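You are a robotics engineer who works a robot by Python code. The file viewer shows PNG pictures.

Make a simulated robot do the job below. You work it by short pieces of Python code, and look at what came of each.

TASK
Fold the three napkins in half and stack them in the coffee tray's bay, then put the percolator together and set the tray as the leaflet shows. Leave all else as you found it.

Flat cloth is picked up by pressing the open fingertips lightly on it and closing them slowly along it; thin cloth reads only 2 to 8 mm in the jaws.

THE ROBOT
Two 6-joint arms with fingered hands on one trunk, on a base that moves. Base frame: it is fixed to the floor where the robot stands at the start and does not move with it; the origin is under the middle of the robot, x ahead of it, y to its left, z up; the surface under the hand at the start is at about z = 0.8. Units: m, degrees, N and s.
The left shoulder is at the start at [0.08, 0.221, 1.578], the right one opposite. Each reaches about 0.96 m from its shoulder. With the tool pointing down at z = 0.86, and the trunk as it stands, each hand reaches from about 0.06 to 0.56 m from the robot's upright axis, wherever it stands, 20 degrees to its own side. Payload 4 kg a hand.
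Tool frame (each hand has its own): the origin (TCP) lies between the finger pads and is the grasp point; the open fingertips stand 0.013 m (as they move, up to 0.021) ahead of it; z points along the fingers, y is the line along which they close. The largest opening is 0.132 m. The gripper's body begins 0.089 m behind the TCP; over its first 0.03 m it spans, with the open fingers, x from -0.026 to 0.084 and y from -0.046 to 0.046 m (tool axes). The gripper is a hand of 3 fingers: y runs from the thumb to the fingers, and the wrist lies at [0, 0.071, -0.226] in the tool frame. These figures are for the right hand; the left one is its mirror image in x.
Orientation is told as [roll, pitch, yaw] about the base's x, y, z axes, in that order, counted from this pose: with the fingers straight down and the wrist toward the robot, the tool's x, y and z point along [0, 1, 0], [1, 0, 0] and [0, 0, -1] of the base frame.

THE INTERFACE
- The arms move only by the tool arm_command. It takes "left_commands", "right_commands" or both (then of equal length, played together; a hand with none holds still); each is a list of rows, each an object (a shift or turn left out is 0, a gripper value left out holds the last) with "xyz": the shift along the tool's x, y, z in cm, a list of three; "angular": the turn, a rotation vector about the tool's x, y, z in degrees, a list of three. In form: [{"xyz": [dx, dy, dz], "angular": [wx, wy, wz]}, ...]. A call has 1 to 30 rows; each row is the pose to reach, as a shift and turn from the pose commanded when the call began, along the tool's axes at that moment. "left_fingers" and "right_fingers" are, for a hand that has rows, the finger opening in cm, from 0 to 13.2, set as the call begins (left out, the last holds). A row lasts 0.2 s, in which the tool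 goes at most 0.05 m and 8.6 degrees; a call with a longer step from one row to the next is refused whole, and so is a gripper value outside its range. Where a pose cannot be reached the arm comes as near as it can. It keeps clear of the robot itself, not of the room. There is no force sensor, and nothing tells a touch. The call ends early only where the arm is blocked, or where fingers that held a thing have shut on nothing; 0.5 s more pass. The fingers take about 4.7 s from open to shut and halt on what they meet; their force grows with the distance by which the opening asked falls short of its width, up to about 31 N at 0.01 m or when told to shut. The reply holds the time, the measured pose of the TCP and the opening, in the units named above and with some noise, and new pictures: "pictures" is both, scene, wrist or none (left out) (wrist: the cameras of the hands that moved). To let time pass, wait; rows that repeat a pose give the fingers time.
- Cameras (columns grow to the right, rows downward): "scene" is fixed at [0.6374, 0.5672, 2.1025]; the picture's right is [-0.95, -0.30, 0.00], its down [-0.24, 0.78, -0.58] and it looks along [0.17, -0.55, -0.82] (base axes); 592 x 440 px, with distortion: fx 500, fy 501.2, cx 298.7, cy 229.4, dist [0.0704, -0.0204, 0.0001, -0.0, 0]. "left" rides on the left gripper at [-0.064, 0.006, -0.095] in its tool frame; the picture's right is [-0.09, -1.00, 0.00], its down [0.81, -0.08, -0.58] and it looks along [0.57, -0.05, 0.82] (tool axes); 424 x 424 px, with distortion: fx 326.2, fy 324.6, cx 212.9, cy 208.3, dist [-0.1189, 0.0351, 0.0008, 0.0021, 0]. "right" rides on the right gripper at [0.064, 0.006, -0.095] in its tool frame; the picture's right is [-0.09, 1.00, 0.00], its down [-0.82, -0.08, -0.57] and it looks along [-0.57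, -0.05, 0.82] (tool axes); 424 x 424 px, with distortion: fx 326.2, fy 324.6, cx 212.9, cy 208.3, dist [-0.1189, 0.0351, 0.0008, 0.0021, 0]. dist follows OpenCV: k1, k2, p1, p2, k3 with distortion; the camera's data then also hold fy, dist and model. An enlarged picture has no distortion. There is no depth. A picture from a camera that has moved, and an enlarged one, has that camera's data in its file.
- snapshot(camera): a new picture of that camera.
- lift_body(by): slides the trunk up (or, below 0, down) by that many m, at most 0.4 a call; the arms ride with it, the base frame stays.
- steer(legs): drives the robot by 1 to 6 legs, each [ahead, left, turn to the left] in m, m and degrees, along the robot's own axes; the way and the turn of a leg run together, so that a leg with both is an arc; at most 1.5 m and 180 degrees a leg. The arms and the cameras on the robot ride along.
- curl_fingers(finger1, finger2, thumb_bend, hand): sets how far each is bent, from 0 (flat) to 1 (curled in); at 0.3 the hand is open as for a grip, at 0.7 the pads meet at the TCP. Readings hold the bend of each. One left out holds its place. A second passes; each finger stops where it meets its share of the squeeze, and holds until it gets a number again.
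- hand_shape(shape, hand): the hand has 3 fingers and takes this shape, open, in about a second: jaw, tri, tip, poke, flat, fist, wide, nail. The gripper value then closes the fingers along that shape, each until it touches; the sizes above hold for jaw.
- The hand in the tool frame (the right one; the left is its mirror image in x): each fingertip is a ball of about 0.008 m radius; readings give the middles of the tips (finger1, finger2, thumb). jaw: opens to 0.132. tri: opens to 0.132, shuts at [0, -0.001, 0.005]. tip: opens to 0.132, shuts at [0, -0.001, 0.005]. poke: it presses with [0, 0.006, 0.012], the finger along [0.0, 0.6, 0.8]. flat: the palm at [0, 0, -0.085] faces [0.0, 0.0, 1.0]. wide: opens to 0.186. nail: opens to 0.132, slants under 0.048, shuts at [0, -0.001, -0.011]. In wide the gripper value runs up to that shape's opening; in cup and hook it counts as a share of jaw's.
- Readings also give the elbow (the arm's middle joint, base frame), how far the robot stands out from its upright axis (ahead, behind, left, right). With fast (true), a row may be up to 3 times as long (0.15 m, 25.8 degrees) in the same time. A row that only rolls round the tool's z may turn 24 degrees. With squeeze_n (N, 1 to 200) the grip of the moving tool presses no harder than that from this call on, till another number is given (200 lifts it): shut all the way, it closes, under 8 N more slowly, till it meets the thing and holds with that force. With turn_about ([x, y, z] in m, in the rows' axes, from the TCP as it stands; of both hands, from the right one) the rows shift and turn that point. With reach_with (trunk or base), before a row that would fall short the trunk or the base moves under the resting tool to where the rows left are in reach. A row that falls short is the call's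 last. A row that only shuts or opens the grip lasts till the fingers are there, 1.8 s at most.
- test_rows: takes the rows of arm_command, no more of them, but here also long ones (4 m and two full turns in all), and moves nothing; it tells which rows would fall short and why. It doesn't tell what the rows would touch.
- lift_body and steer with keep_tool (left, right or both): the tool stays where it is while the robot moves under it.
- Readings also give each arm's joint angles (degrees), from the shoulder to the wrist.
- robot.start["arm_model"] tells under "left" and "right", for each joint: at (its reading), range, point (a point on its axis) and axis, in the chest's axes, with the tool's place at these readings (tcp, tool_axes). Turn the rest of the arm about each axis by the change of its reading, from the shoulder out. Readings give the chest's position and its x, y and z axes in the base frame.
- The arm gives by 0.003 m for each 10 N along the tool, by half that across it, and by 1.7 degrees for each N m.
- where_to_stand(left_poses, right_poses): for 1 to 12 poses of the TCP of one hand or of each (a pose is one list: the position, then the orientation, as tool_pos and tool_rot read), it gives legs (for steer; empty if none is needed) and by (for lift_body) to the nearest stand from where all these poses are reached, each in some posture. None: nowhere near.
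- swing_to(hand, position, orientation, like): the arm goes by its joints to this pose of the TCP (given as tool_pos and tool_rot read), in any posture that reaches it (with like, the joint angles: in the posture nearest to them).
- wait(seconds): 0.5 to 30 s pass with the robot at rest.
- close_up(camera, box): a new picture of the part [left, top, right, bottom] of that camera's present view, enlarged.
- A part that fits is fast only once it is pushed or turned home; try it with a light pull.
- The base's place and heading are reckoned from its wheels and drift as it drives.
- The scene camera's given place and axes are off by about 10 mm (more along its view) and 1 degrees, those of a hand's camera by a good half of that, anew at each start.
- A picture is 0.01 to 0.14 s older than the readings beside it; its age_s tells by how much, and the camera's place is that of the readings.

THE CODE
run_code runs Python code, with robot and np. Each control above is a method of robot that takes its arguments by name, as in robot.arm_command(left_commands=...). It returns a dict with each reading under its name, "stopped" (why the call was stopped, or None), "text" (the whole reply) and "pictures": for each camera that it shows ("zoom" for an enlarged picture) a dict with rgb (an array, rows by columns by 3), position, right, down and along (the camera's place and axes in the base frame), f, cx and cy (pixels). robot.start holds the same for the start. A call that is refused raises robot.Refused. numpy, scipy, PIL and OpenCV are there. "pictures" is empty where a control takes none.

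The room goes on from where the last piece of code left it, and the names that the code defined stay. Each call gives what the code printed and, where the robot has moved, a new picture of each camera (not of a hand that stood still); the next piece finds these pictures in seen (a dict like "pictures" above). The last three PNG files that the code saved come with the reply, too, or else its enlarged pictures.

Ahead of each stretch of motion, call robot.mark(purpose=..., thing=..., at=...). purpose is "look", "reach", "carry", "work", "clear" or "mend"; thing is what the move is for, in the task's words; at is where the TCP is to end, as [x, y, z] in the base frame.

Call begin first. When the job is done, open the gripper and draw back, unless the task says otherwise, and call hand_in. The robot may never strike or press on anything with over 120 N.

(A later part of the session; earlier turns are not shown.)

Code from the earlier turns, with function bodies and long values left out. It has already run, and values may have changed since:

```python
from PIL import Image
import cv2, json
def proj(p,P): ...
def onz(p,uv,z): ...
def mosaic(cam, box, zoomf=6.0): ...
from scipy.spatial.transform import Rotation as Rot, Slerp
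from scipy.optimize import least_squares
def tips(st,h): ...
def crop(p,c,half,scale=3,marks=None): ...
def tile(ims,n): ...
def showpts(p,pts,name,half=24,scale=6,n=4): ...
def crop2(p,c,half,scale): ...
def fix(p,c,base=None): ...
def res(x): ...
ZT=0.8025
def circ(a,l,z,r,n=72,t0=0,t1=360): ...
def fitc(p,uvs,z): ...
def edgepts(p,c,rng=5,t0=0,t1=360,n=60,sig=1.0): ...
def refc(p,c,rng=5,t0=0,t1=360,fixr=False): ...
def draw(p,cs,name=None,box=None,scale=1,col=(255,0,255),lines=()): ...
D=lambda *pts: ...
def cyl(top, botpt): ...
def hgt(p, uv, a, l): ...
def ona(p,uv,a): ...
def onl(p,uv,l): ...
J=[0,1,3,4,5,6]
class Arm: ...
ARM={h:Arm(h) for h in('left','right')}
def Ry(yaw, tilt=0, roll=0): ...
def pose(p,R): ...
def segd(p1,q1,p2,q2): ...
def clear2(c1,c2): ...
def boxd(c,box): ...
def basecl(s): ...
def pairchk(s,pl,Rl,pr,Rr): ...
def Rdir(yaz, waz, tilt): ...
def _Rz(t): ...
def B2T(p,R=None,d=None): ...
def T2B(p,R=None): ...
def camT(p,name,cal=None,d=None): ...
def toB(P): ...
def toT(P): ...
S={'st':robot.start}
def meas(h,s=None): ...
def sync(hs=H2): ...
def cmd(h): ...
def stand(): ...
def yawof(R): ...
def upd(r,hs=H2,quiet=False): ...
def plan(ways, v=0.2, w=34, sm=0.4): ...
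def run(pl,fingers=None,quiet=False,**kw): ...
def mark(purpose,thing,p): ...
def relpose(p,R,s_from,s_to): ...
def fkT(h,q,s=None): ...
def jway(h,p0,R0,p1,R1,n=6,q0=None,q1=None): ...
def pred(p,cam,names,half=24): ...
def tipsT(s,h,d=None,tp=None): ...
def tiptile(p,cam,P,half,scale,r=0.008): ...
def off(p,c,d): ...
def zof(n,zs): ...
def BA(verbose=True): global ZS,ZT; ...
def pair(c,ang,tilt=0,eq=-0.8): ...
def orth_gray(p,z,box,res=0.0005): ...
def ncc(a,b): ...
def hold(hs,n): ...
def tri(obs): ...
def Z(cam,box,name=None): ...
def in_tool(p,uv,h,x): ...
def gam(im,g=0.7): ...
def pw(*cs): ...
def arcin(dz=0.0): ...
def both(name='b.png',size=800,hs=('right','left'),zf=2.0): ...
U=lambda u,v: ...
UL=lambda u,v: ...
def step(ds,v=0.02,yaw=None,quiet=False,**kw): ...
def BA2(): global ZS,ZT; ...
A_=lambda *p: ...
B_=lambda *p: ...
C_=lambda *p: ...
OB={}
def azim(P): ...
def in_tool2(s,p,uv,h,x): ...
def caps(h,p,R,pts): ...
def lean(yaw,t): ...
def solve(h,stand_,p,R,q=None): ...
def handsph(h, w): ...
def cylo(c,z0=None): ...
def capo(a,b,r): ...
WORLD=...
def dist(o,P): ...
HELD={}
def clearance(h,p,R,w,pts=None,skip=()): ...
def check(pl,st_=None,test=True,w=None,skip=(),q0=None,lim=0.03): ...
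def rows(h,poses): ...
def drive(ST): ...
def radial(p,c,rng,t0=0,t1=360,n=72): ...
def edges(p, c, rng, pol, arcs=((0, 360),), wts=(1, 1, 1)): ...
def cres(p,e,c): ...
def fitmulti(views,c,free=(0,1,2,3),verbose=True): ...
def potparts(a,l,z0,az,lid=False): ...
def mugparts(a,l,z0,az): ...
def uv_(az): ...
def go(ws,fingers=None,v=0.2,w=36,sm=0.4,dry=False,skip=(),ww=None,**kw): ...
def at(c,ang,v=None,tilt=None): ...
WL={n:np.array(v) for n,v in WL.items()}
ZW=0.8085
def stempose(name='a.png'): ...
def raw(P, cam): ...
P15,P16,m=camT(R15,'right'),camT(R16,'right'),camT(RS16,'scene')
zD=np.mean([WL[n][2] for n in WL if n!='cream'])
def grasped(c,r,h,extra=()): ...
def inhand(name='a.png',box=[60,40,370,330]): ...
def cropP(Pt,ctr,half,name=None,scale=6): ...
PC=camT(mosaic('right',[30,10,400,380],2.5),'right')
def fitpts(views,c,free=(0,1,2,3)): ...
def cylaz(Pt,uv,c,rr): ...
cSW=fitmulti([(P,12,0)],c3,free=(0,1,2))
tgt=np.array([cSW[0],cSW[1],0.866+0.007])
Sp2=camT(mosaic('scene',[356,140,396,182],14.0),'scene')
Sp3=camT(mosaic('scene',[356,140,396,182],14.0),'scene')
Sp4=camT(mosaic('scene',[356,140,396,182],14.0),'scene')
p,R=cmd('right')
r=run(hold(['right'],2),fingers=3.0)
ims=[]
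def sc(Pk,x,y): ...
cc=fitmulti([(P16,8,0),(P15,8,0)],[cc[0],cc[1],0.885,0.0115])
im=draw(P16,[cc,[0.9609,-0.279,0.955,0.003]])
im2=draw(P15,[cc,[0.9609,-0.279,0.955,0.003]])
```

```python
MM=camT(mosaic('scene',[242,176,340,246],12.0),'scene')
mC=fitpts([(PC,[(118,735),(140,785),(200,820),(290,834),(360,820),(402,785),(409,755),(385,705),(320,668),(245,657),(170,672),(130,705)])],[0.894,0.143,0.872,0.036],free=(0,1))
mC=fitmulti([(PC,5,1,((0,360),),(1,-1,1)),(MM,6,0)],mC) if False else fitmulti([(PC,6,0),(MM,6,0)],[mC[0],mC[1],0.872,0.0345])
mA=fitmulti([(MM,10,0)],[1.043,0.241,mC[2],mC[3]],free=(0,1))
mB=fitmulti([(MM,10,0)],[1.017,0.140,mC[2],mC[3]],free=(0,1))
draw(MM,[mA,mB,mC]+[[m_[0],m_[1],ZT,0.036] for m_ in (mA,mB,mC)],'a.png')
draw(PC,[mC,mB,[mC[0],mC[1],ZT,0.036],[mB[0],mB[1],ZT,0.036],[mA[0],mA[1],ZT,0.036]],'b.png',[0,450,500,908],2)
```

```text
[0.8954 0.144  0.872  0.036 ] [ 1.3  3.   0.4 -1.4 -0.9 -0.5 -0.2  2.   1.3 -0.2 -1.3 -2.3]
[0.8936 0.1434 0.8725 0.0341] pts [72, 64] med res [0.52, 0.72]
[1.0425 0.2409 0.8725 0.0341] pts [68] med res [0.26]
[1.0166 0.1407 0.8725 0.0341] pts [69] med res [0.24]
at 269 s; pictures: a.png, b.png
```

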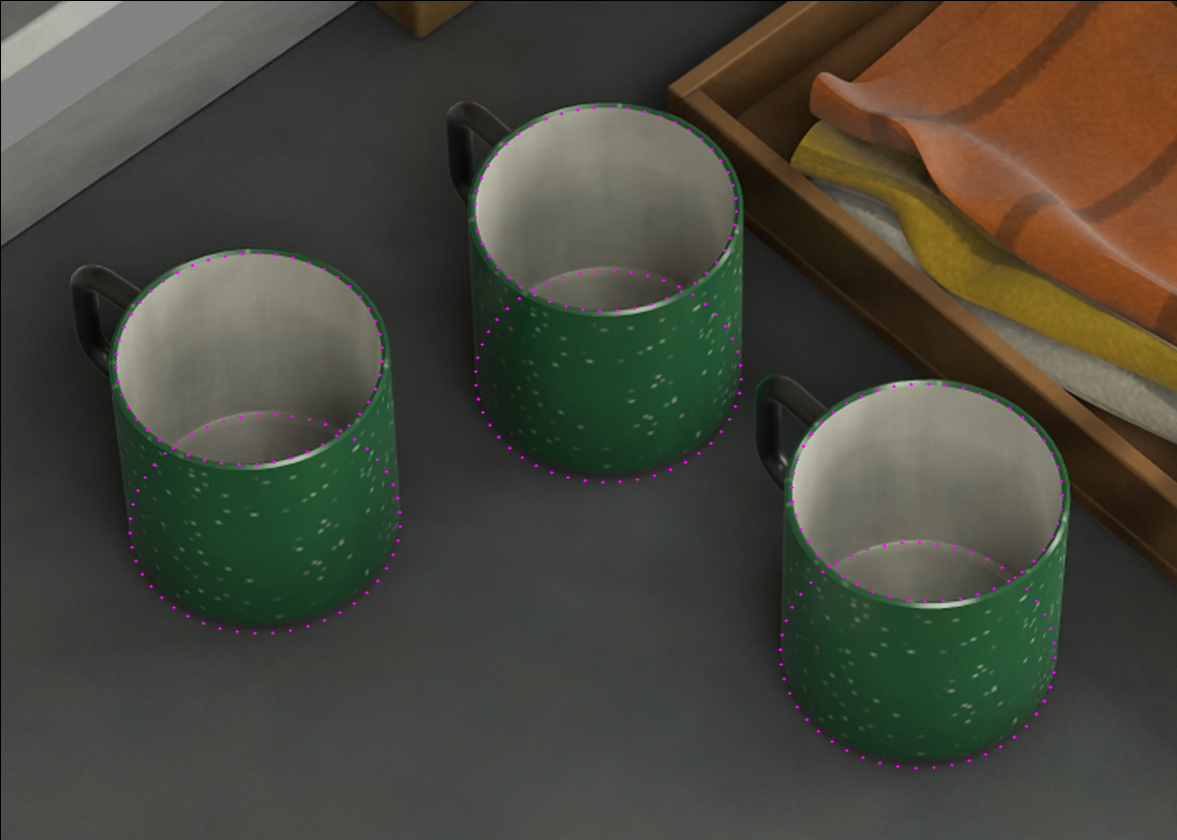

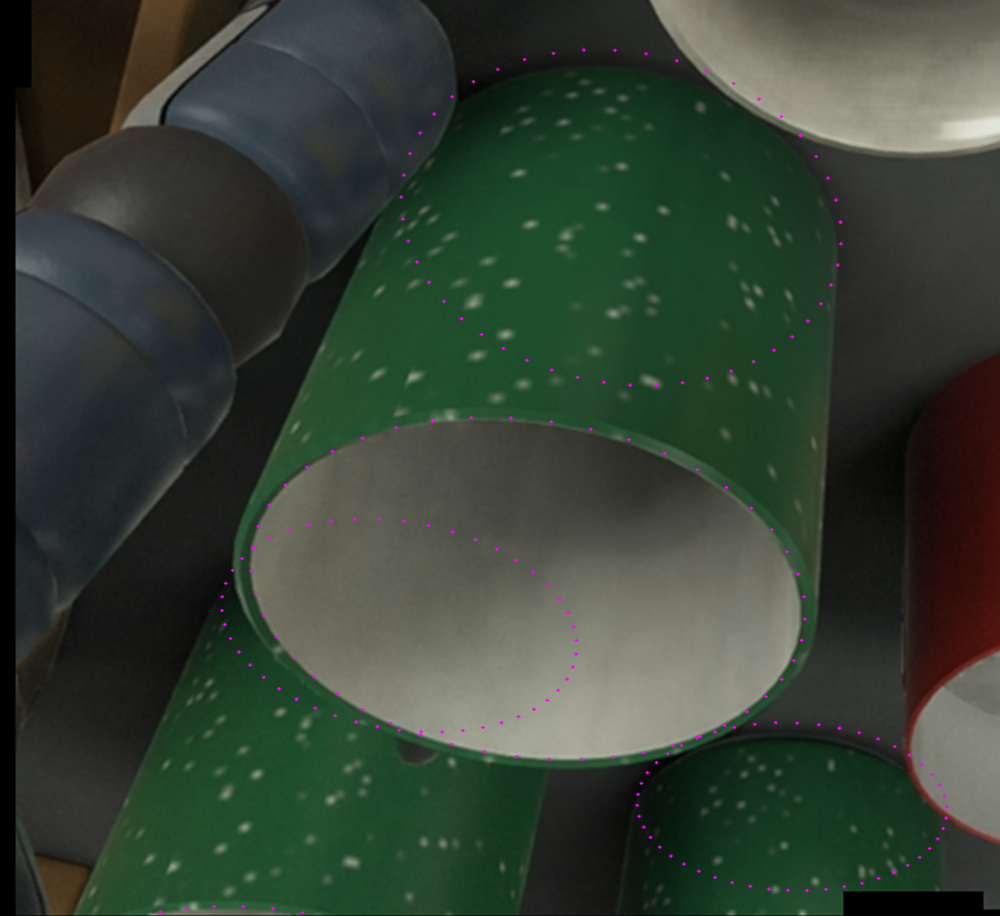

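```python
HZ={}
for nm,m_,uv in (('A',mA,(84,279)),('B',mB,(461,115)),('C',mC,(769,390))):
    for z_ in (0.855,0.86,0.865):
        X=onz(MM,np.array([uv],float),z_)[0]; d=X[:2]-m_[:2]; print(nm,z_,round(np.degrees(np.arctan2(d[1],d[0])),1),round(np.hypot(*d),4),end=' | ')
    print()
print(S['st']['right_joint angles'], J)
print([ (j['range']) for j in robot.start['arm_model']['right']['joints']] if 'joints' in robot.start['arm_model']['right'] else robot.start['arm_model']['right'])
```

```text
A 0.855 6.5 0.0606 | A 0.86 9.0 0.0576 | A 0.865 11.9 0.0547 | 
B 0.855 -2.5 0.0605 | B 0.86 0.0 0.0572 | B 0.865 2.9 0.054 | 
C 0.855 -2.1 0.06 | C 0.86 0.5 0.0572 | C 0.865 3.3 0.0546 | 
[45.0, 1.2, 0.0, 102.7, -22.2, -70.2, -145.5] [0, 1, 3, 4, 5, 6]
{'at': [11.99, 38.34, 0.0, 38.54, -8.52, -115.88, -13.05], 'range': [[-107.0, 107.0], [-66.0, 124.0], [0.0, 0.0], [2.0, 147.0], [-164.0, 164.0], [-115.0, 115.0], [-172.0, 172.0]], 'point': [[0.074, -0.2202, 0.1041], [0.0744, -0.2203, 0.0005], [0.143, -0.2348, -0.0875], [0.332, -0.2749, -0.2692], [0.4281, -0.2953, -0.3306], [0.6498, -0.3424, -0.3826], [0.6051, -0.3424, -0.4364]], 'axis': [[0.0036, -0.0003, -1.0], [-0.2078, -0.9782, -0.0004], [0.0, 0.0, 0.0], [-0.2078, -0.9782, -0.0004], [0.9535, -0.2025, -0.2234], [-0.1731, -0.9743, 0.144], [-0.6383, -0.0004, -0.7698]], 'slides': [False, False, False, False, False, False, False], 'tcp': [0.5804, -0.3424, -0.6086], 'tool_axes': [[-0.0007, 1.0, 0.0001], [1.0, 0.0007, 0.0059], [0.0059, 0.0001, -1.0]]}
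at 269 s; pictures: none, as the robot has not moved
```

```python
s=stand(); print(s)
def Rt(yaw,t,az):  # vertical yaw, then fingers swung toward azimuth az by t degrees
    return Rot.from_rotvec(np.radians(-t)*np.cross([0,0,1.],uv_(az))).as_matrix()@Ry(yaw)
print(Rt(0,20,0)[:,2])
for p_ in ([0.894,0.143,0.86],[0.894,0.143,0.92],[0.88,0.0,0.95],[0.85,-0.15,0.95],[0.823,-0.306,0.92]):
    print(p_)
    for yaw in (-90,-70,-50,-20,10,40,70,100,110,135):
        o=[]
        az=np.degrees(np.arctan2(p_[1]+0.04,p_[0]-0.49))
        for t in (0,15,30):
            q,e,m,pts=solve('right',s,np.array(p_),Rt(yaw,t,az),np.array([0,10,90,0,-100,-(yaw-az)*0.9]))
            o.append('%4.0f(q5 %4.0f q4 %3.0f q6 %4.0f e%.3f)'%(m,q[4],q[3],q[5],e))
        print('  ',yaw,*o)
```

```text
[ 0.30102431  0.10321369 34.16350416  1.4395    ]
[ 0.34202014  0.         -0.93969262]
[0.894, 0.143, 0.86]
   -90   27(q5  -88 q4  38 q6  107 e0.000)   39(q5  -76 q4  43 q6   95 e0.000)   44(q5  -64 q4  52 q6   79 e0.000)
   -70   15(q5 -100 q4  40 q6   91 e0.000)   25(q5  -90 q4  43 q6   80 e0.000)   37(q5  -78 q4  48 q6   66 e0.000)
   -50    4(q5 -111 q4  39 q6   75 e0.000)   13(q5 -102 q4  39 q6   66 e0.000)   26(q5  -89 q4  41 q6   54 e0.000)
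   -20  -10(q5 -125 q4  29 q6   48 e0.000)   -1(q5 -116 q4  27 q6   42 e0.000)   12(q5 -103 q4  27 q6   34 e0.000)
   10  -18(q5 -133 q4  10 q6   16 e0.000)   -8(q5 -123 q4  10 q6   14 e0.000)    5(q5 -110 q4   9 q6   11 e0.000)
   40  -17(q5 -132 q4 -12 q6  -19 e0.000)   -8(q5 -123 q4 -11 q6  -17 e0.000)    6(q5 -109 q4 -10 q6  -13 e0.000)
   70   -9(q5 -124 q4 -30 q6  -51 e0.000)    0(q5 -115 q4 -28 q6  -44 e0.000)   13(q5 -102 q4 -28 q6  -36 e0.000)
   100    5(q5 -110 q4 -39 q6  -77 e0.000)   15(q5 -100 q4 -39 q6  -68 e0.000)   27(q5  -88 q4 -41 q6  -56 e0.000)
   110   11(q5 -104 q4 -40 q6  -85 e0.000)   21(q5  -94 q4 -41 q6  -75 e0.000)   33(q5  -82 q4 -45 q6  -62 e0.000)
   135   26(q5  -89 q4 -39 q6 -105 e0.000)   37(q5  -78 q4 -43 q6  -94 e0.000)   43(q5  -65 q4 -51 q6  -78 e0.000)
[0.894, 0.143, 0.92]
   -90   20(q5  -95 q4  39 q6  113 e0.000)   32(q5  -83 q4  42 q6  102 e0.000)   34(q5  -70 q4  49 q6   87 e0.000)
   -70    8(q5 -107 q4  42 q6   98 e0.000)   18(q5  -97 q4  43 q6   87 e0.000)   31(q5  -84 q4  46 q6   74 e0.000)
   -50   -3(q5 -118 q4  42 q6   82 e0.000)    6(q5 -109 q4  41 q6   72 e0.000)   18(q5  -97 q4  41 q6   61 e0.000)
   -20  -18(q5 -133 q4  33 q6   55 e0.000)   -9(q5 -124 q4  30 q6   47 e0.000)    3(q5 -112 q4  28 q6   39 e0.000)
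   10  -27(q5 -142 q4  12 q6   19 e0.000)  -18(q5 -133 q4  11 q6   16 e0.000)   -5(q5 -120 q4  10 q6   13 e0.000)
   40  -27(q5 -142 q4 -15 q6  -23 e0.000)  -18(q5 -133 q4 -13 q6  -19 e0.000)   -4(q5 -119 q4 -11 q6  -15 e0.000)
   70  -17(q5 -132 q4 -34 q6  -57 e0.000)   -8(q5 -123 q4 -31 q6  -50 e0.000)    5(q5 -110 q4 -29 q6  -41 e0.000)
   100   -2(q5 -117 q4 -42 q6  -84 e0.000)    7(q5 -108 q4 -41 q6  -74 e0.000)   20(q5  -95 q4 -41 q6  -63 e0.000)
   110    4(q5 -111 q4 -42 q6  -92 e0.000)   14(q5 -101 q4 -42 q6  -82 e0.000)   26(q5  -89 q4 -44 q6  -69 e0.000)
   135   18(q5  -97 q4 -39 q6 -111 e0.000)   30(q5  -85 q4 -42 q6 -101 e0.000)   34(q5  -72 q4 -48 q6  -86 e0.000)
[0.88, 0.0, 0.95]
   -90    3(q5 -112 q4  44 q6  102 e0.000)   14(q5 -101 q4  44 q6   91 e0.000)   24(q5  -88 q4  47 q6   76 e0.000)
   -70   -9(q5 -124 q4  44 q6   88 e0.000)    1(q5 -114 q4  42 q6   77 e0.000)   14(q5 -101 q4  43 q6   63 e0.000)
   -50  -19(q5 -134 q4  41 q6   71 e0.000)  -10(q5 -125 q4  37 q6   61 e0.000)    3(q5 -112 q4  35 q6   49 e0.000)
   -20  -32(q5 -147 q4  25 q6   38 e0.000)  -22(q5 -137 q4  21 q6   31 e0.000)   -8(q5 -123 q4  18 q6   24 e0.000)
   10  -36(q5 -151 q4  -6 q6   -9 e0.000)  -26(q5 -141 q4  -4 q6   -7 e0.000)  -11(q5 -126 q4  -3 q6   -5 e0.000)
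   40  -29(q5 -144 q4 -33 q6  -51 e0.000)  -19(q5 -134 q4 -28 q6  -42 e0.000)   -5(q5 -120 q4 -24 q6  -34 e0.000)
   70  -14(q5 -129 q4 -44 q6  -80 e0.000)   -4(q5 -119 q4 -40 q6  -69 e0.000)    9(q5 -106 q4 -38 q6  -57 e0.000)
   100    3(q5 -112 q4 -44 q6 -103 e0.000)   14(q5 -101 q4 -44 q6  -91 e0.000)   24(q5  -88 q4 -46 q6  -77 e0.000)
   110    9(q5 -106 q4 -42 q6 -110 e0.000)   21(q5  -94 q4 -43 q6  -98 e0.000)   23(q5  -80 q4 -47 q6  -83 e0.000)
   135   23(q5  -92 q4 -33 q6 -129 e0.000)   23(q5  -77 q4 -37 q6 -118 e0.000)   22(q5  -61 q4 -47 q6 -101 e0.000)
[0.85, -0.15, 0.95]
   -90  -11(q5 -126 q4  44 q6   85 e0.000)   -1(q5 -116 q4  42 q6   74 e0.000)   12(q5 -103 q4  42 q6   61 e0.000)
   -70  -22(q5 -137 q4  41 q6   69 e0.000)  -12(q5 -127 q4  36 q6   58 e0.000)    1(q5 -114 q4  34 q6   46 e0.000)
   -50  -31(q5 -146 q4  31 q6   47 e0.000)  -20(q5 -135 q4  26 q6   39 e0.000)   -6(q5 -121 q4  23 q6   30 e0.000)
   -20  -37(q5 -152 q4   2 q6    3 e0.000)  -26(q5 -141 q4   2 q6    2 e0.000)  -11(q5 -126 q4   2 q6    1 e0.000)
   10  -32(q5 -147 q4 -28 q6  -43 e0.000)  -22(q5 -137 q4 -23 q6  -35 e0.000)   -7(q5 -122 q4 -20 q6  -27 e0.000)
   40  -18(q5 -133 q4 -43 q6  -74 e0.000)   -9(q5 -124 q4 -38 q6  -64 e0.000)    5(q5 -110 q4 -36 q6  -52 e0.000)
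   70   -1(q5 -116 q4 -45 q6  -98 e0.000)    9(q5 -106 q4 -44 q6  -86 e0.000)   22(q5  -92 q4 -45 q6  -72 e0.000)
   100   16(q5  -99 q4 -38 q6 -120 e0.000)   23(q5  -85 q4 -41 q6 -108 e0.000)   21(q5  -70 q4 -48 q6  -91 e0.000)
   110   22(q5  -93 q4 -35 q6 -128 e0.000)   22(q5  -78 q4 -38 q6 -116 e0.000)   21(q5  -62 q4 -48 q6  -99 e0.000)
   135   22(q5  -81 q4 -21 q6 -150 e0.000)   20(q5  -62 q4 -25 q6 -142 e0.000)   20(q5  -42 q4 -38 q6 -125 e0.000)
[0.823, -0.306, 0.92]
   -90  -16(q5 -131 q4  36 q6   62 e0.000)   -7(q5 -122 q4  33 q6   53 e0.000)    6(q5 -109 q4  32 q6   44 e0.000)
   -70  -24(q5 -139 q4  25 q6   40 e0.000)  -15(q5 -130 q4  23 q6   34 e0.000)   -1(q5 -116 q4  21 q6   27 e0.000)
   -50  -29(q5 -144 q4   9 q6   15 e0.000)  -19(q5 -134 q4   8 q6   12 e0.000)   -5(q5 -120 q4   8 q6    9 e0.000)
   -20  -27(q5 -142 q4 -18 q6  -27 e0.000)  -17(q5 -132 q4 -15 q6  -23 e0.000)   -4(q5 -119 q4 -13 q6  -19 e0.000)
   10  -16(q5 -131 q4 -36 q6  -61 e0.000)   -7(q5 -122 q4 -33 q6  -53 e0.000)    6(q5 -109 q4 -31 q6  -44 e0.000)
   40   -1(q5 -116 q4 -42 q6  -87 e0.000)    9(q5 -106 q4 -41 q6  -77 e0.000)   22(q5  -93 q4 -42 q6  -65 e0.000)
   70   17(q5  -98 q4 -40 q6 -110 e0.000)   29(q5  -86 q4 -42 q6  -99 e0.000)   32(q5  -73 q4 -48 q6  -84 e0.000)
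   100   34(q5  -81 q4 -29 q6 -136 e0.000)   32(q5  -66 q4 -34 q6 -125 e0.000)   31(q5  -49 q4 -45 q6 -108 e0.000)
   110   26(q5  -77 q4 -23 q6 -146 e0.000)   31(q5  -60 q4 -28 q6 -137 e0.000)   31(q5  -42 q4 -40 q6 -120 e0.000)
   135   -2(q5  -70 q4  -5 q6 -174 e0.000)    0(q5  -51 q4  -6 q6 -172 e0.000)    5(q5  -28 q4  -9 q6 -167 e0.000)
at 269 s; pictures: none, as the robot has not moved
```

```python
WORLD['mugA']=mugparts(mA[0],mA[1],ZT,9); WORLD['mugB']=mugparts(mB[0],mB[1],ZT,0); WORLD['mugC']=mugparts(mC[0],mC[1],ZT,0.5)
for dzz in (0,0.05,0.10,0.14):
    s2=s+[0,0,0,dzz]; print('dz',dzz)
    for p_ in ([0.85,0.2,0.90],[0.88,0.05,0.95],[0.80,-0.1,0.93]):
        az=np.degrees(np.arctan2(p_[1]+0.08,p_[0]-0.49)); o=[]
        for t in (0,10,20,30,40):
            q,e,m,pts=solve('right',s2,np.array(p_),Rt(az,t,az),np.array([0,10,90,0,-100,0.])); o.append('%4.0f/e%.3f'%(m,e))
        print('   turn',p_,*o)
    for nm,m_,yaw in (('A',mA,-36),('B',mB,-47),('C',mC,-70)):
        o=[]
        for ln in (0,14,21,28,35):
            R_=lean(yaw,ln); p_=np.array([m_[0],m_[1],0.856]); q,e,m,pts=solve('right',s2,p_,R_,np.array([0,20,70,30,-90,70.]))
            cl=clearance('right',p_+[0,0,0.03],R_,0.09,solve('right',s2,p_+[0,0,0.03],R_,q)[3],('mug'+nm,'table'))
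            k=min(cl,key=cl.get); o.append('%d: m%3.0f e%.3f shelf %3.0f %s %3.0f|'%(ln,m,e,cl['shelf']*1000,k,cl[k]*1000))
        print('   ',nm,*o)
```

```text
dz 0
   turn [0.85, 0.2, 0.9]  -26/e0.000  -20/e0.000  -12/e0.000   -2/e0.000    9/e0.000
   turn [0.88, 0.05, 0.95]  -36/e0.000  -29/e0.000  -21/e0.000  -11/e0.000    1/e0.000
   turn [0.8, -0.1, 0.93]  -36/e0.000  -28/e0.000  -18/e0.000   -7/e0.000    7/e0.000
    A 0: m 16 e0.022 shelf -34 shelf -34| 14: m 22 e0.000 shelf  -0 shelf  -0| 21: m 22 e0.000 shelf  13 shelf  13| 28: m 24 e0.000 shelf  28 shelf  28| 35: m 26 e0.000 shelf  43 mugB  39|
    B 0: m 11 e0.000 shelf   2 shelf   2| 14: m 14 e0.000 shelf  11 shelf  11| 21: m 17 e0.000 shelf  24 shelf  24| 28: m 20 e0.000 shelf  42 napkins  31| 35: m 23 e0.000 shelf  62 napkins  31|
    C 0: m 16 e0.000 shelf  19 shelf  19| 14: m 26 e0.000 shelf  61 napkins  27| 21: m 31 e0.000 shelf  87 napkins  27| 28: m 37 e0.000 shelf 114 napkins  27| 35: m 44 e0.000 shelf 142 napkins  26|
dz 0.05
   turn [0.85, 0.2, 0.9]  -18/e0.000  -12/e0.000   -4/e0.000    6/e0.000   18/e0.000
   turn [0.88, 0.05, 0.95]  -28/e0.000  -21/e0.000  -13/e0.000   -3/e0.000   10/e0.000
   turn [0.8, -0.1, 0.93]  -28/e0.000  -20/e0.000  -10/e0.000    2/e0.000   16/e0.000
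    A 0: m 18 e0.047 shelf -41 shelf -41| 14: m 26 e0.013 shelf -29 shelf -29| 21: m 14 e0.001 shelf  -7 shelf  -7| 28: m 27 e0.000 shelf  10 shelf  10| 35: m 32 e0.000 shelf  29 shelf  29|
    B 0: m 22 e0.000 shelf -16 shelf -16| 14: m 22 e0.000 shelf  11 shelf  11| 21: m 24 e0.000 shelf  24 shelf  24| 28: m 26 e0.000 shelf  42 napkins  31| 35: m 28 e0.000 shelf  62 napkins  31|
    C 0: m 22 e0.000 shelf  19 shelf  19| 14: m 32 e0.000 shelf  61 napkins  27| 21: m 37 e0.000 shelf  87 napkins  27| 28: m 43 e0.000 shelf 114 napkins  27| 35: m 49 e0.000 shelf 142 napkins  26|
dz 0.1
   turn [0.85, 0.2, 0.9]   -9/e0.000   -3/e0.000    4/e0.000   14/e0.000   26/e0.000
   turn [0.88, 0.05, 0.95]  -20/e0.000  -13/e0.000   -5/e0.000    6/e0.000   18/e0.000
   turn [0.8, -0.1, 0.93]  -19/e0.000  -11/e0.000   -1/e0.000   11/e0.000   24/e0.000
    A 0: m 21 e0.075 shelf -48 shelf -48| 14: m 28 e0.043 shelf -38 shelf -38| 21: m -9 e0.032 shelf -56 shelf -56| 28: m -4 e0.025 shelf -10 shelf -10| 35: m  2 e0.023 shelf -10 shelf -10|
    B 0: m 24 e0.023 shelf -38 shelf -38| 14: m 28 e0.000 shelf   5 shelf   5| 21: m 32 e0.000 shelf  24 shelf  24| 28: m 34 e0.000 shelf  42 napkins  31| 35: m 36 e0.000 shelf  62 napkins  31|
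    C 0: m 29 e0.000 shelf  19 shelf  19| 14: m 38 e0.000 shelf  61 napkins  27| 21: m 44 e0.000 shelf  87 napkins  27| 28: m 49 e0.000 shelf 114 napkins  27| 35: m 55 e0.000 shelf 142 napkins  26|
dz 0.14
   turn [0.85, 0.2, 0.9]   -1/e0.000    4/e0.000   11/e0.000   21/e0.000   33/e0.000
   turn [0.88, 0.05, 0.95]  -13/e0.000   -6/e0.000    2/e0.000   12/e0.000   25/e0.000
   turn [0.8, -0.1, 0.93]  -13/e0.000   -5/e0.000    5/e0.000   17/e0.000   31/e0.000
    A 0: m 23 e0.099 shelf -57 shelf -57| 14: m 28 e0.068 shelf -36 shelf -36| 21: m 29 e0.057 shelf -23 shelf -23| 28: m -7 e0.051 shelf -34 shelf -34| 35: m -2 e0.049 shelf -22 shelf -22|
    B 0: m 27 e0.048 shelf -36 shelf -36| 14: m -6 e0.019 shelf -24 shelf -24| 21: m 28 e0.009 shelf  17 shelf  17| 28: m 17 e0.003 shelf  40 napkins  31| 35: m 12 e0.000 shelf  62 napkins  31|
    C 0: m 35 e0.000 shelf  19 shelf  19| 14: m 44 e0.000 shelf  61 napkins  27| 21: m 49 e0.000 shelf  87 napkins  27| 28: m 54 e0.000 shelf 114 napkins  27| 35: m 59 e0.000 shelf 142 napkins  26|
at 269 s; pictures: none, as the robot has not moved
```

```python
print([a for a in dir(ARM['right']) if not a.startswith('__')])
print(len(handsph('right',0.08)))
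for k,v in WORLD.items(): print(k,[(o[0],)+tuple(np.round(x,3).tolist() for x in o[1:]) for o in v])
```

```text
['K', 'R', 'ax', 'fk', 'ik', 'margin', 'pt', 'q0', 'rng', 'tcp']
60
table [('b', [0.466, -1.3, 0.7], [1.17, 0.496, 0.801])]
green [('b', [0.79, 0.5, 0.7], [1.3, 1.5, 0.83])]
shelf [('b', [0.968, 0.068, 1.178], [1.2, 0.495, 1.55])]
legs [('b', [1.135, 0.075, 0.8], [1.16, 0.1, 1.18]), ('b', [1.135, 0.462, 0.8], [1.16, 0.487, 1.18])]
wall [('b', [1.17, -1.3, 0.0], [1.4, 1.5, 2.0])]
tray [('b', [0.75, -0.362, 0.8], [1.06, -0.09, 0.82]), ('b', [0.75, -0.092, 0.8], [1.06, 0.08, 0.834])]
napkins [('b', [0.78, -0.01, 0.8], [1.04, 0.06, 0.86])]
mugA [('c', 1.043, 0.241, 0.036, 0.801, 0.872), ('s', [1.078, 0.247, 0.858], [1.098, 0.25, 0.858], 0.005), ('s', [1.099, 0.25, 0.856], [1.099, 0.25, 0.821], 0.005)]
mugB [('c', 1.017, 0.141, 0.036, 0.801, 0.872), ('s', [1.053, 0.141, 0.858], [1.073, 0.141, 0.858], 0.005), ('s', [1.074, 0.141, 0.856], [1.074, 0.141, 0.821], 0.005)]
mugC [('c', 0.894, 0.143, 0.036, 0.801, 0.872), ('s', [0.93, 0.144, 0.858], [0.95, 0.144, 0.858], 0.005), ('s', [0.951, 0.144, 0.856], [0.951, 0.144, 0.821], 0.005)]
pot [('c', 0.963, -0.281, 0.054, 0.808, 0.964), ('s', [1.016, -0.281, 0.934], [1.051, -0.281, 0.934], 0.008), ('s', [1.055, -0.281, 0.928], [1.055, -0.281, 0.848], 0.008), ('s', [0.911, -0.281, 0.904], [0.891, -0.281, 0.948], 0.012), ('c', 0.963, -0.281, 0.013, 0.808, 0.994)]
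cream [('c', 1.004, -0.154, 0.026, 0.808, 0.878)]
sugar [('c', 0.926, -0.152, 0.033, 0.808, 0.872), ('c', 0.926, -0.152, 0.009, 0.808, 0.885)]
at 269 s; pictures: none, as the robot has not moved
```

```python
from scipy.special import comb
import time
def fkP(q,s):
    Q=_Rz(np.radians(s[2])); c=np.array([s[0],s[1],s[3]])+Q@[0.007,0,0]; o=ARM['right'].fk(q,True)
    return Q@o[0]+c,Q@o[1],o[2]@Q.T+c
def clr(qs,s,w,skip=()):
    sp=handsph('right',w)
    if 'right' in HELD: sp=np.vstack([sp,HELD['right']])
    F=[fkP(q,s) for q in qs]; tt=np.linspace(0,1,8)[:,None]
    P=np.array([np.vstack([p+sp[:,:3]@R.T,pts[2]+(pts[4]-pts[2])*tt]) for p,R,pts in F]); rr=np.r_[sp[:,3],np.linspace(0.065,0.048,8)]
    Pf=P.reshape(-1,3); names=[n for n in WORLD if n not in skip and n not in ('green','wall')]
    D=np.array([(np.min([dist(o,Pf) for o in WORLD[n]],0).reshape(len(qs),-1)-rr).min(1) for n in names])
    return F,names,D
def opath(p0,R0,p1,R1,q0,q1,w,want=0.028,mj=6,N=28,deg=6,skip=(),nout=12,wt=0.0):
    s=stand(); q0=solve('right',s,np.array(p0,float),R0,np.array(q0,float))[0]; q1=solve('right',s,np.array(p1,float),R1,np.array(q1,float))[0]
    def Bz(n): t=np.linspace(0,1,n)[:,None]; k=np.arange(deg+1)[None]; return comb(deg,k)*t**k*(1-t)**(deg-k)
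    B=Bz(N); t=np.linspace(0,1,N); C0=q0+(q1-q0)*np.linspace(0,1,deg+1)[:,None]
    _,names,De=clr([q0,q1],s,w,skip)
    wn=np.array([0.04 if n in('shelf','table','pot') else want for n in names])[:,None]
    W=np.minimum(wn,np.minimum(De[:,:1]+0.12*t[None],De[:,1:]+0.12*(1-t[None])))
    me=[ARM['right'].margin(q).min() for q in (q0,q1)]; MJ=np.minimum(mj,np.minimum(me[0]+30*t,me[1]+30*(1-t)))
    def f(x):
        C=C0.copy(); C[1:-1]+=x.reshape(-1,6); qs=B@C; F,_,D=clr(qs,s,w,skip); ps=np.array([a[0] for a in F])
        ang=np.array([np.degrees(np.arccos(np.clip((np.trace(F[i][1].T@F[i+1][1])-1)/2,-1,1))) for i in range(N-1)])
        m=np.array([ARM['right'].margin(q) for q in qs])
        return np.concatenate([np.diff(qs,axis=0).ravel()*0.04,np.diff(ps,axis=0).ravel()*35,np.diff(ps,2,axis=0).ravel()*90,ang*0.12,np.maximum(0,MJ[:,None]-m).ravel()*0.8,np.maximum(0,W-D).ravel()*400])
    sol=least_squares(f,np.zeros((deg-1)*6),x_scale=5,max_nfev=40,diff_step=None)
    C=C0.copy(); C[1:-1]+=sol.x.reshape(-1,6); qs=Bz(nout+1)@C; F,names,D=clr(qs,s,w,skip)
    for (p,R,_),q,d in zip(F,qs,D.T): print(p.round(3),'yaw %4.0f tilt %2.0f'%(np.degrees(np.arctan2(R[1,1],R[0,1])),np.degrees(np.arccos(-R[2,2]))),'m %2.0f'%ARM['right'].margin(q).min(),names[d.argmin()],round(d.min()*1000),'shelf',round(d[names.index('shelf')]*1000))
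    return [(a[0],a[1]) for a in F]
qn=lambda: np.array(S['st']['right_joint angles'])[J]
RmC=lean(-64,8); pgC=np.array([mC[0],mC[1],0.856])
p,R=cmd('right')
t0=time.time()
wp=opath(p+[0,0,0.022],R,pgC+[0,0,0.04],RmC,qn(),[0,20,80,40,-100,90],0.092)
print(time.time()-t0)
```

```text
[ 0.927 -0.154  0.907] yaw  136 tilt  0 m 25 pot 21 shelf 136
[ 0.935 -0.121  0.921] yaw  121 tilt 12 m 35 cream 28 shelf 133
[ 0.943 -0.089  0.928] yaw  107 tilt 24 m 29 sugar 29 shelf 131
[ 0.952 -0.058  0.933] yaw   93 tilt 34 m 25 sugar 33 shelf 127
[ 0.96  -0.029  0.936] yaw   77 tilt 42 m 20 sugar 46 shelf 119
[ 0.965 -0.002  0.939] yaw   56 tilt 47 m 17 napkins 34 shelf 109
[0.967 0.022 0.941] yaw   31 tilt 50 m 14 napkins 28 shelf 98
[0.963 0.045 0.942] yaw    6 tilt 50 m 12 napkins 30 shelf 87
[0.954 0.067 0.941] yaw  -14 tilt 46 m 10 mugC 37 shelf 77
[0.94  0.088 0.939] yaw  -29 tilt 41 m  9 mugC 29 shelf 67
[0.924 0.107 0.933] yaw  -41 tilt 32 m  9 mugC 32 shelf 56
[0.908 0.126 0.92 ] yaw  -52 tilt 21 m 10 mugC 28 shelf 41
[0.894 0.143 0.896] yaw  -64 tilt  8 m 12 mugC 18 shelf 28
4.978112459182739
at 269 s; pictures: none, as the robot has not moved
```

```python
p,R=cmd('right')
ws=[(p+[0,0,0.014],R,0.1)]+wp[1:]
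pl=go(ws,fingers=9.2,w=42,dry=True)
def rowstats(pl):
    ps=[cmd('right')]+pl['right']
    print('max step %.3f m %.1f deg'%(max(np.linalg.norm(a[0]-b[0]) for a,b in zip(ps,ps[1:])),max(np.degrees(Rot.from_matrix(a[1].T@b[1]).magnitude()) for a,b in zip(ps,ps[1:]))),len(ps)-1)
rowstats(pl)
```

```text
right rows 29 joint margin 9@22 ik 0.0000 dq 10 q [  20.    6.   99.   42. -103.   85.] | near: shelf 28mm@28, napkins 28mm@14, mugC 18mm@28, pot 21mm@0, cream 21mm@0, sugar 17mm@0
['every row is in reach']
max step 0.016 m 8.3 deg 29
at 269 s; pictures: scene
```

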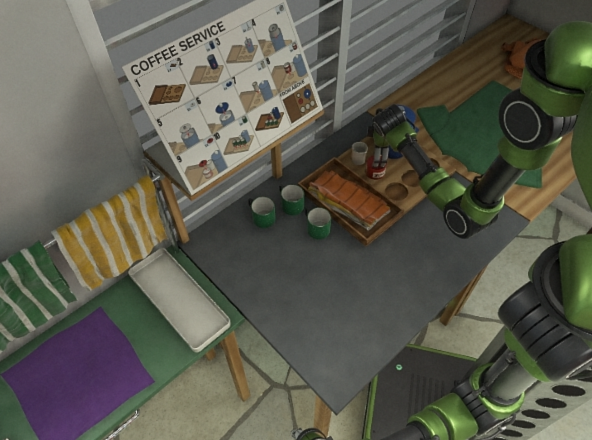

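```python
mark('reach','first mug',pgC)
r=run(pl,fingers=9.2)
PMC=camT(mosaic('right',[0,10,424,414],2.4),'right')
c=fitmulti([(PMC,10,0),(MM,5,0)],mC)
draw(PMC,[c,[c[0],c[1],ZT+0.004,0.036]],'a.png',lines=[[[c[0]+0.036,c[1],0.86],[c[0]+0.058,c[1],0.86],[c[0]+0.058,c[1],0.82]]])
```

```text
right t=275.7 [0.8937 0.1439 0.8971] yaw -64.1 err mm [0.1 0.6 1.1] deg [-0.1 -0.   0.1] w 0.0925 tips [[0.0117, 0.0545, 0.0055], [-0.0116, 0.054, 0.0064], [-0.0001, -0.0547, 0.0046]]
[0.8935 0.1438 0.8723 0.0341] pts [72, 72] med res [0.27, 0.67]
at 276 s; pictures: scene, right, a.png
```

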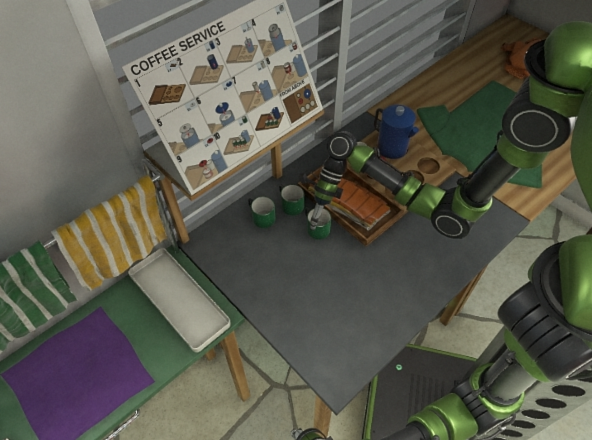

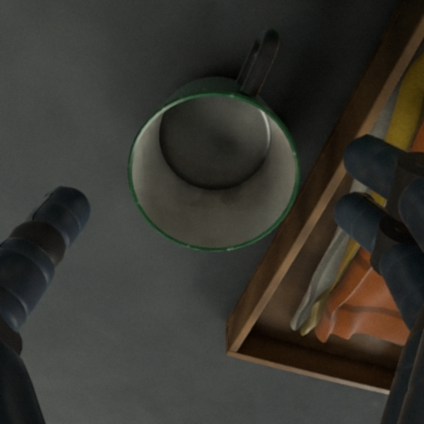

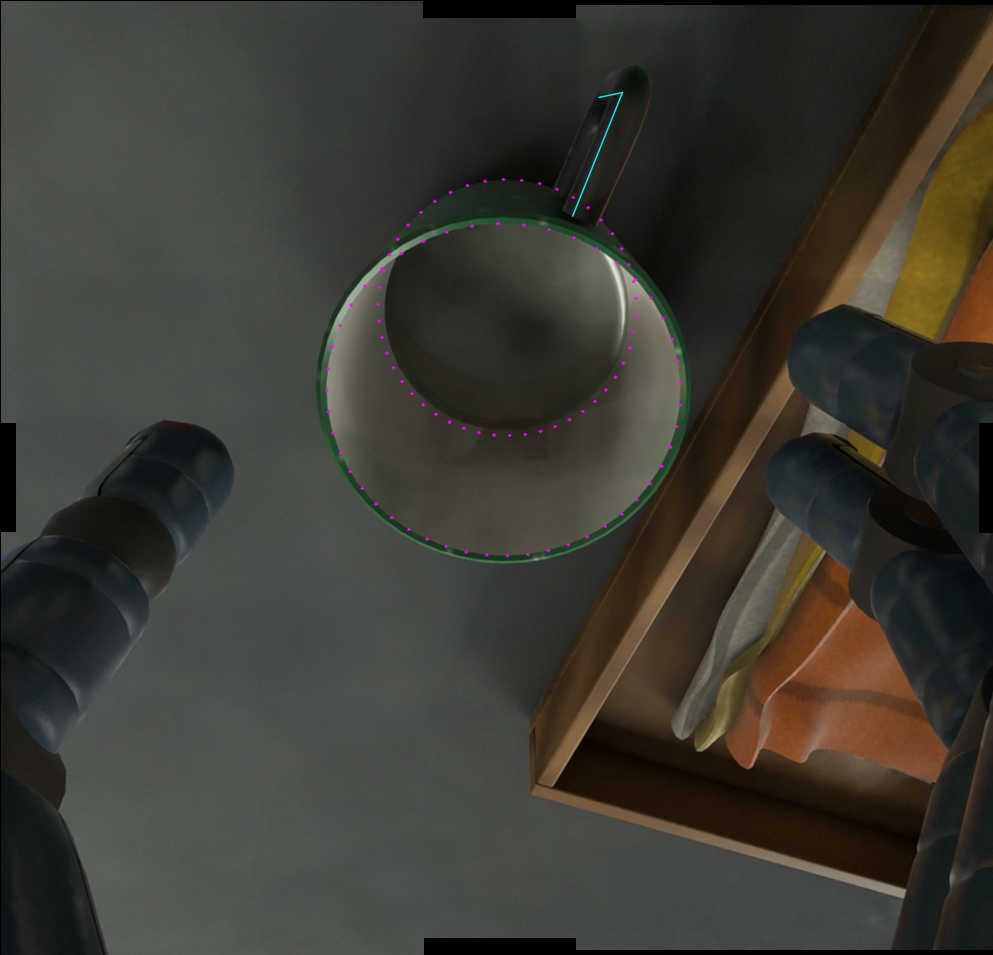

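```python
mC=c.copy()
pg=np.array([mC[0],mC[1]-0.0004,0.851])-0.0045*RmC[:,2]-0.001*RmC[:,1]
r=go([(pg,RmC)],v=0.06,skip=('mugC',))
r=run(hold(['right'],2),fingers=5.6,squeeze_n=20)
P=camT(mosaic('right',[50,20,380,330],2.8),'right')
c=fitmulti([(P,12,0)],mC,free=(0,1))
draw(P,[c,[c[0],c[1],ZT+0.004,0.036]],'a.png',lines=[[[c[0]+0.036,c[1],0.86],[c[0]+0.058,c[1],0.86],[c[0]+0.058,c[1],0.82]]])
```

```text
right rows 6 joint margin 13@0 ik 0.0000 dq 2 q [ 20.   5.  93.  41. -98.  81.] | near: tray 10mm@5, napkins 17mm@5
['every row is in reach']
right t=277.3 [0.8924 0.1441 0.8561] yaw -64.1 err mm [-0.1  0.1  0.6] deg [-0.1  0.1  0.1] w 0.0925 tips [[0.0117, 0.0545, 0.0055], [-0.0116, 0.054, 0.0064], [-0.0001, -0.0547, 0.0046]]
right t=278.5 [0.8924 0.144  0.8557] yaw -64.1 err mm [-0.  -0.   0.2] deg [-0.1  0.1  0.1] w 0.0633 tips [[0.0117, 0.0412, 0.0059], [-0.0127, 0.0396, 0.0044], [-0.0009, -0.04, 0.0044]]
[0.8931 0.1432 0.8723 0.0341] pts [63] med res [0.88]
at 279 s; pictures: scene, right, a.png
```

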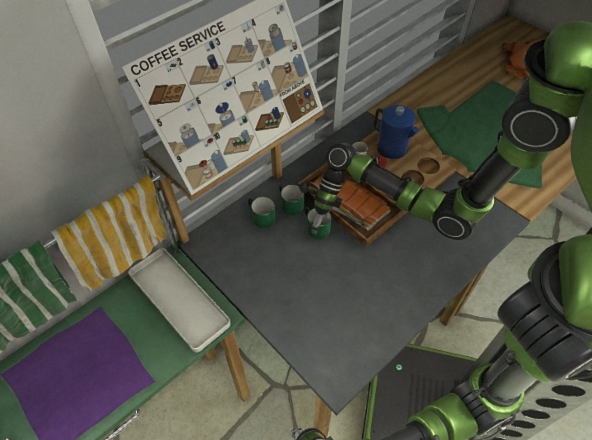

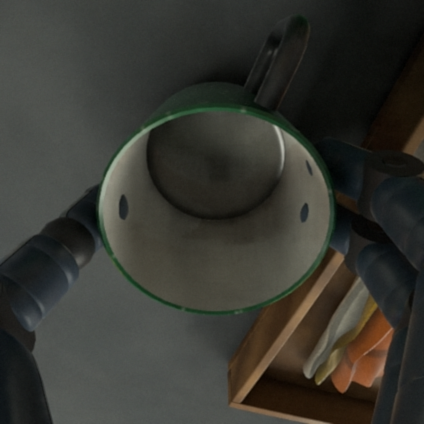

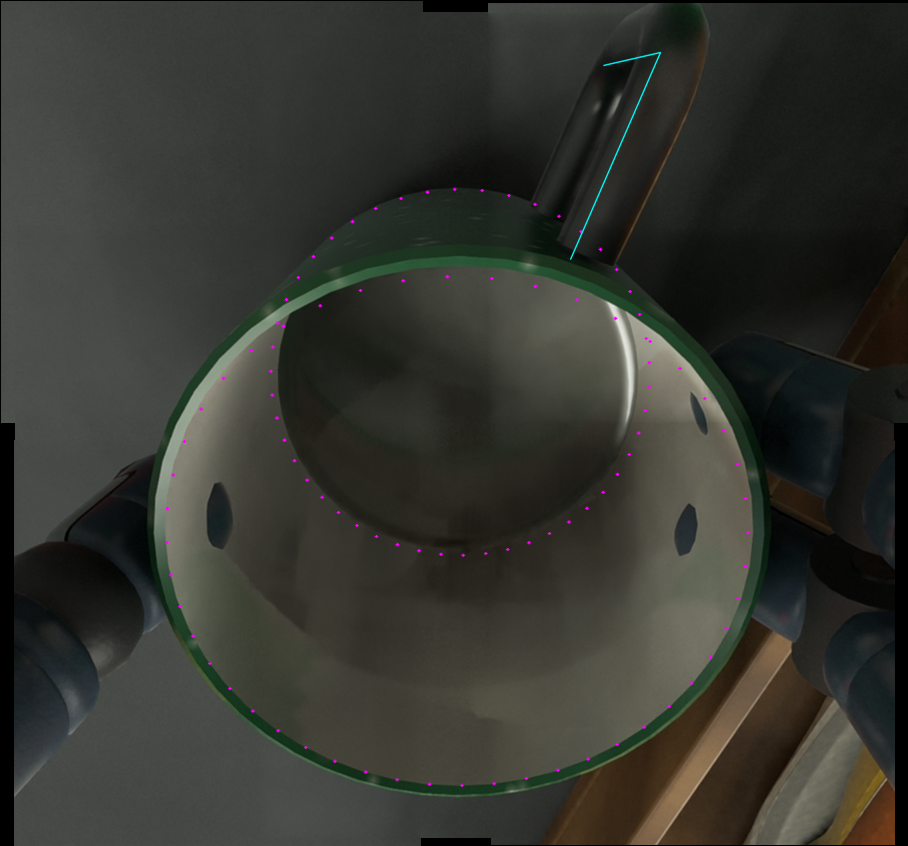

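```python
c=fitmulti([(P,12,0)],mC,free=(0,1,2))
WORLD.pop('mugC',None)
cb=np.array([c[0],c[1],ZT])
def hsph(az): 
    u=uv_(az); return [list(u*r_+[0,0,z_])+[0.006] for r_,z_ in ((0.045,0.06),(0.057,0.06),(0.058,0.045),(0.058,0.03),(0.055,0.018),(0.045,0.016))]
grasped(cb,0.036,0.072,hsph(-1))
wc=WL['m3']; print(wc)
tgt=np.array([wc[0]-0.0002,wc[1],zD+0.006]); ANG=181
a0=at(cb+[0,0,0.012],0); a1=at(tgt+[0,0,0.012],ANG)
wp=opath(*a0,*a1,qn(),[80,5,95,-20,-70,-150],0.064)
ws=[a0+(0.08,)]+wp[1:]+[at(tgt,ANG,0.07)]
pl=go(ws,w=42,dry=True,skip=('table',)); rowstats(pl)
```

```text
[0.8942 0.1433 0.8733 0.0341] pts [72] med res [0.78]
[ 0.82321531 -0.30603161  0.82024045  0.03764844]
[0.892 0.144 0.868] yaw  -64 tilt  8 m 16 table 12 shelf 49
[0.887 0.134 0.913] yaw  -49 tilt 21 m  9 mugB 31 shelf 56
[0.898 0.11  0.938] yaw  -39 tilt 32 m  7 napkins 31 shelf 74
[0.912 0.079 0.948] yaw  -29 tilt 40 m  6 napkins 27 shelf 94
[0.918 0.046 0.951] yaw  -17 tilt 46 m  6 napkins 29 shelf 116
[0.915 0.014 0.951] yaw    1 tilt 49 m  8 napkins 30 shelf 140
[ 0.905 -0.018  0.952] yaw   23 tilt 49 m  9 napkins 31 shelf 165
[ 0.889 -0.053  0.954] yaw   45 tilt 47 m 11 napkins 39 shelf 189
[ 0.871 -0.091  0.955] yaw   62 tilt 41 m 13 sugar 36 shelf 211
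[ 0.852 -0.134  0.951] yaw   75 tilt 33 m 17 sugar 28 shelf 230
[ 0.835 -0.184  0.941] yaw   87 tilt 22 m 23 sugar 35 shelf 245
[ 0.823 -0.242  0.921] yaw  100 tilt  9 m 30 pot 36 shelf 258
[ 0.825 -0.307  0.893] yaw  117 tilt  8 m 21 tray 18 shelf 273
right rows 29 joint margin 6@7 ik 0.0000 dq 11 q [  65.    0.  102.  -27.  -72. -150.] | near: tray 6mm@28, napkins 26mm@0, mugB 22mm@0, pot 15mm@28, sugar 27mm@19
['every row is in reach']
max step 0.025 m 8.2 deg 29
at 279 s; pictures: scene
```

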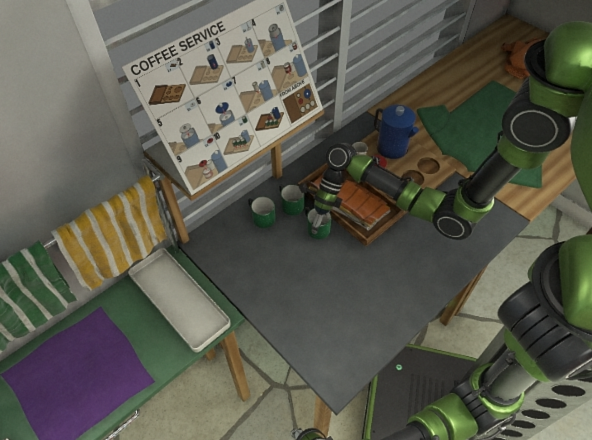

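```python
def near(p,R,w,k='pot'):
    sp=handsph('right',w); Pw=p+sp[:,:3]@R.T
    for i,o in enumerate(WORLD[k]):
        d=dist(o,Pw)-sp[:,3]; j=d.argmin()
        if d[j]<0.03: print(k,i,round(d[j]*1000),'mm sphere',j,sp[j].round(3))
for ang in (181,):
    pf,Rf=at([tgt[0],tgt[1],ZW],ang)
    near(pf,Rf,0.064); near(pf,Rf,0.084); near(pf+[0,0,0.04],Rf,0.084)
```

```text
pot 0 26 mm sphere 51 [-0.023 -0.016 -0.108  0.02 ]
pot 3 3 mm sphere 50 [-0.028  0.    -0.108  0.02 ]
pot 0 26 mm sphere 51 [-0.023 -0.016 -0.108  0.02 ]
pot 3 3 mm sphere 50 [-0.028  0.    -0.108  0.02 ]
at 279 s; pictures: none, as the robot has not moved
```

```python
mark('carry','first mug',at([tgt[0],tgt[1],ZW],ANG)[0])
r=run(pl)
P,ob=inhand(box=[50,20,380,330])
c3=fitmulti([(P,14,0)],[ob[0],ob[1],ob[2]+0.0727,0.0341],free=(0,1,2))
print(ob)
cs=[[ob[0],ob[1],ob[2]+0.004,0.036],[wc[0],wc[1],zD,wc[3]]]
Image.fromarray(gam(draw(P,[c3]+cs))).save('a.png')
q=proj(camT(MM,'scene') if False else MM,toB([[wc[0],wc[1],0.84]]))[0]/12+[242,176]
bx=[int(q[0]-26),int(q[1]-28),int(q[0]+26),int(q[1]+28)]
Sp=camT(mosaic('scene',bx,11.0),'scene')
draw(Sp,cs,'b.png')
```

```text
right t=284.7 [ 0.825  -0.3065  0.8822] yaw 116.8 err mm [0.2 0.2 0.8] deg [-0.1 -0.1  0.1] w 0.0631 tips [[0.0117, 0.0412, 0.0059], [-0.0127, 0.0396, 0.0044], [-0.0009, -0.04, 0.0044]]
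[ 0.8235 -0.3057  0.8992  0.0341] pts [72] med res [0.74]
[ 0.82323854 -0.30566285  0.82708443]
at 285 s; pictures: scene, right, a.png, b.png
```

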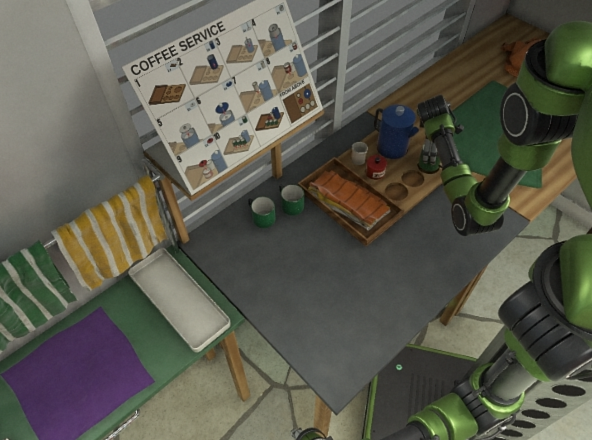

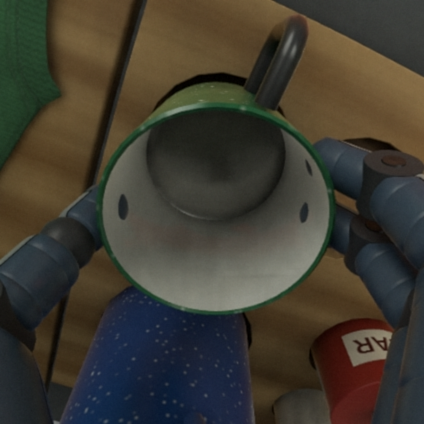

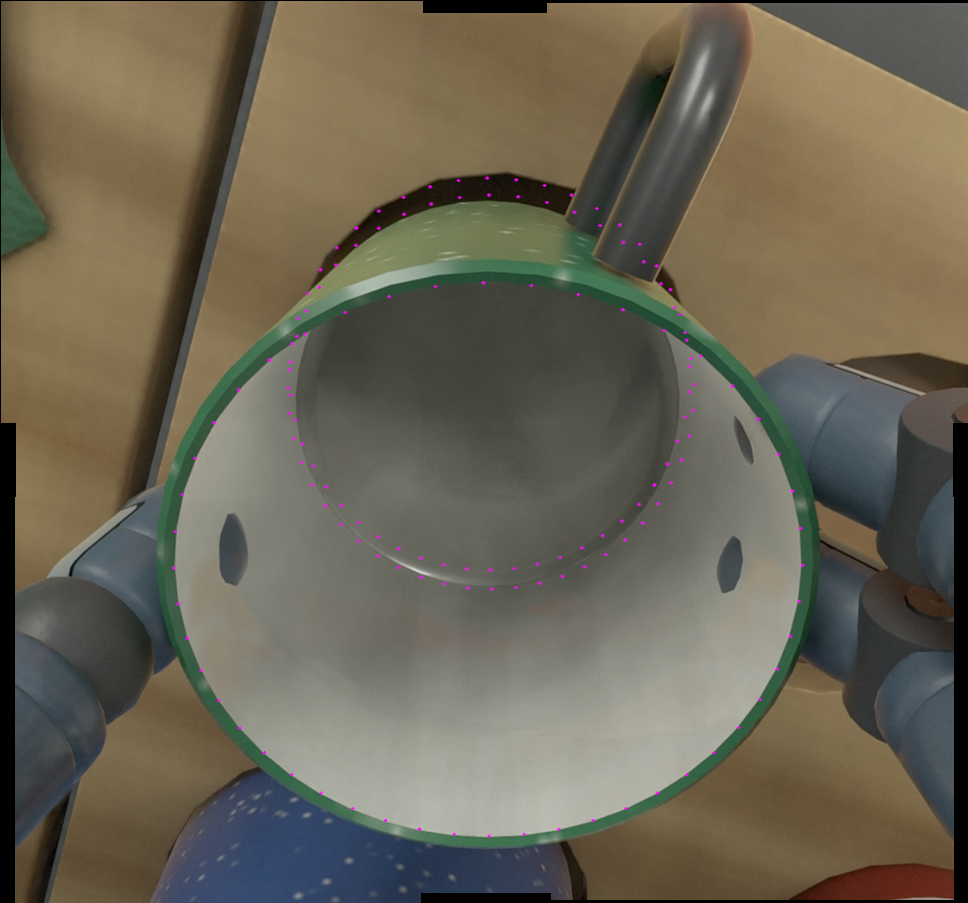

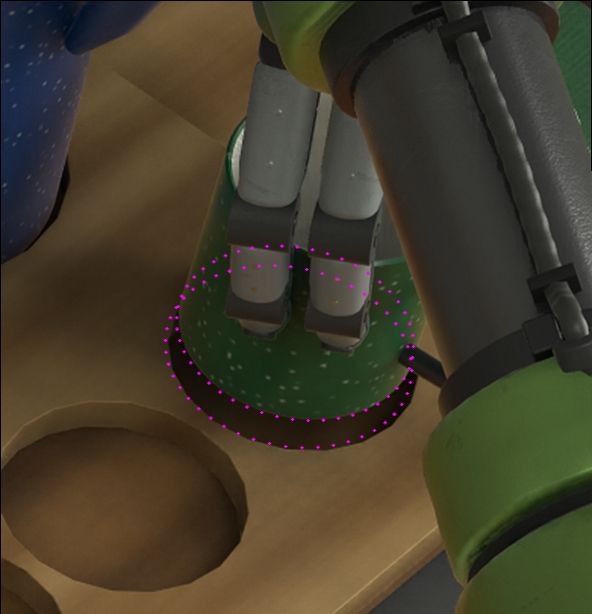

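```python
t2=tgt+[-0.0007,-0.0006,0]
r=go([at([t2[0],t2[1],zD+0.002],ANG),at([t2[0],t2[1],ZW-0.0012],ANG)],v=0.025,skip=('tray','table'))
P,ob=inhand(box=[50,20,380,330])
c3=fitmulti([(P,14,0)],[ob[0],ob[1],ob[2]+0.0727,0.0341],free=(0,1,2))
print(ob)
Image.fromarray(gam(draw(P,[c3,[wc[0],wc[1],zD,wc[3]]]))).save('a.png')
Sp=camT(mosaic('scene',bx,11.0),'scene')
draw(Sp,[],'b.png')
```

```text
right rows 6 joint margin 22@0 ik 0.0000 dq 1 q [  65.    0.  100.  -28.  -70. -148.] | near: pot 3mm@5
['every row is in reach']
right t=286.5 [ 0.8245 -0.3074  0.8635] yaw 116.7 err mm [ 0.4 -0.1  1.1] deg [-0.  -0.1  0.2] w 0.0631 tips [[0.0117, 0.0412, 0.0059], [-0.0127, 0.0396, 0.0044], [-0.0009, -0.04, 0.0044]]
[ 0.8231 -0.3066  0.8805  0.0341] pts [72] med res [0.41]
[ 0.82279241 -0.30670959  0.80838189]
at 286 s; pictures: scene, right, a.png, b.png
```

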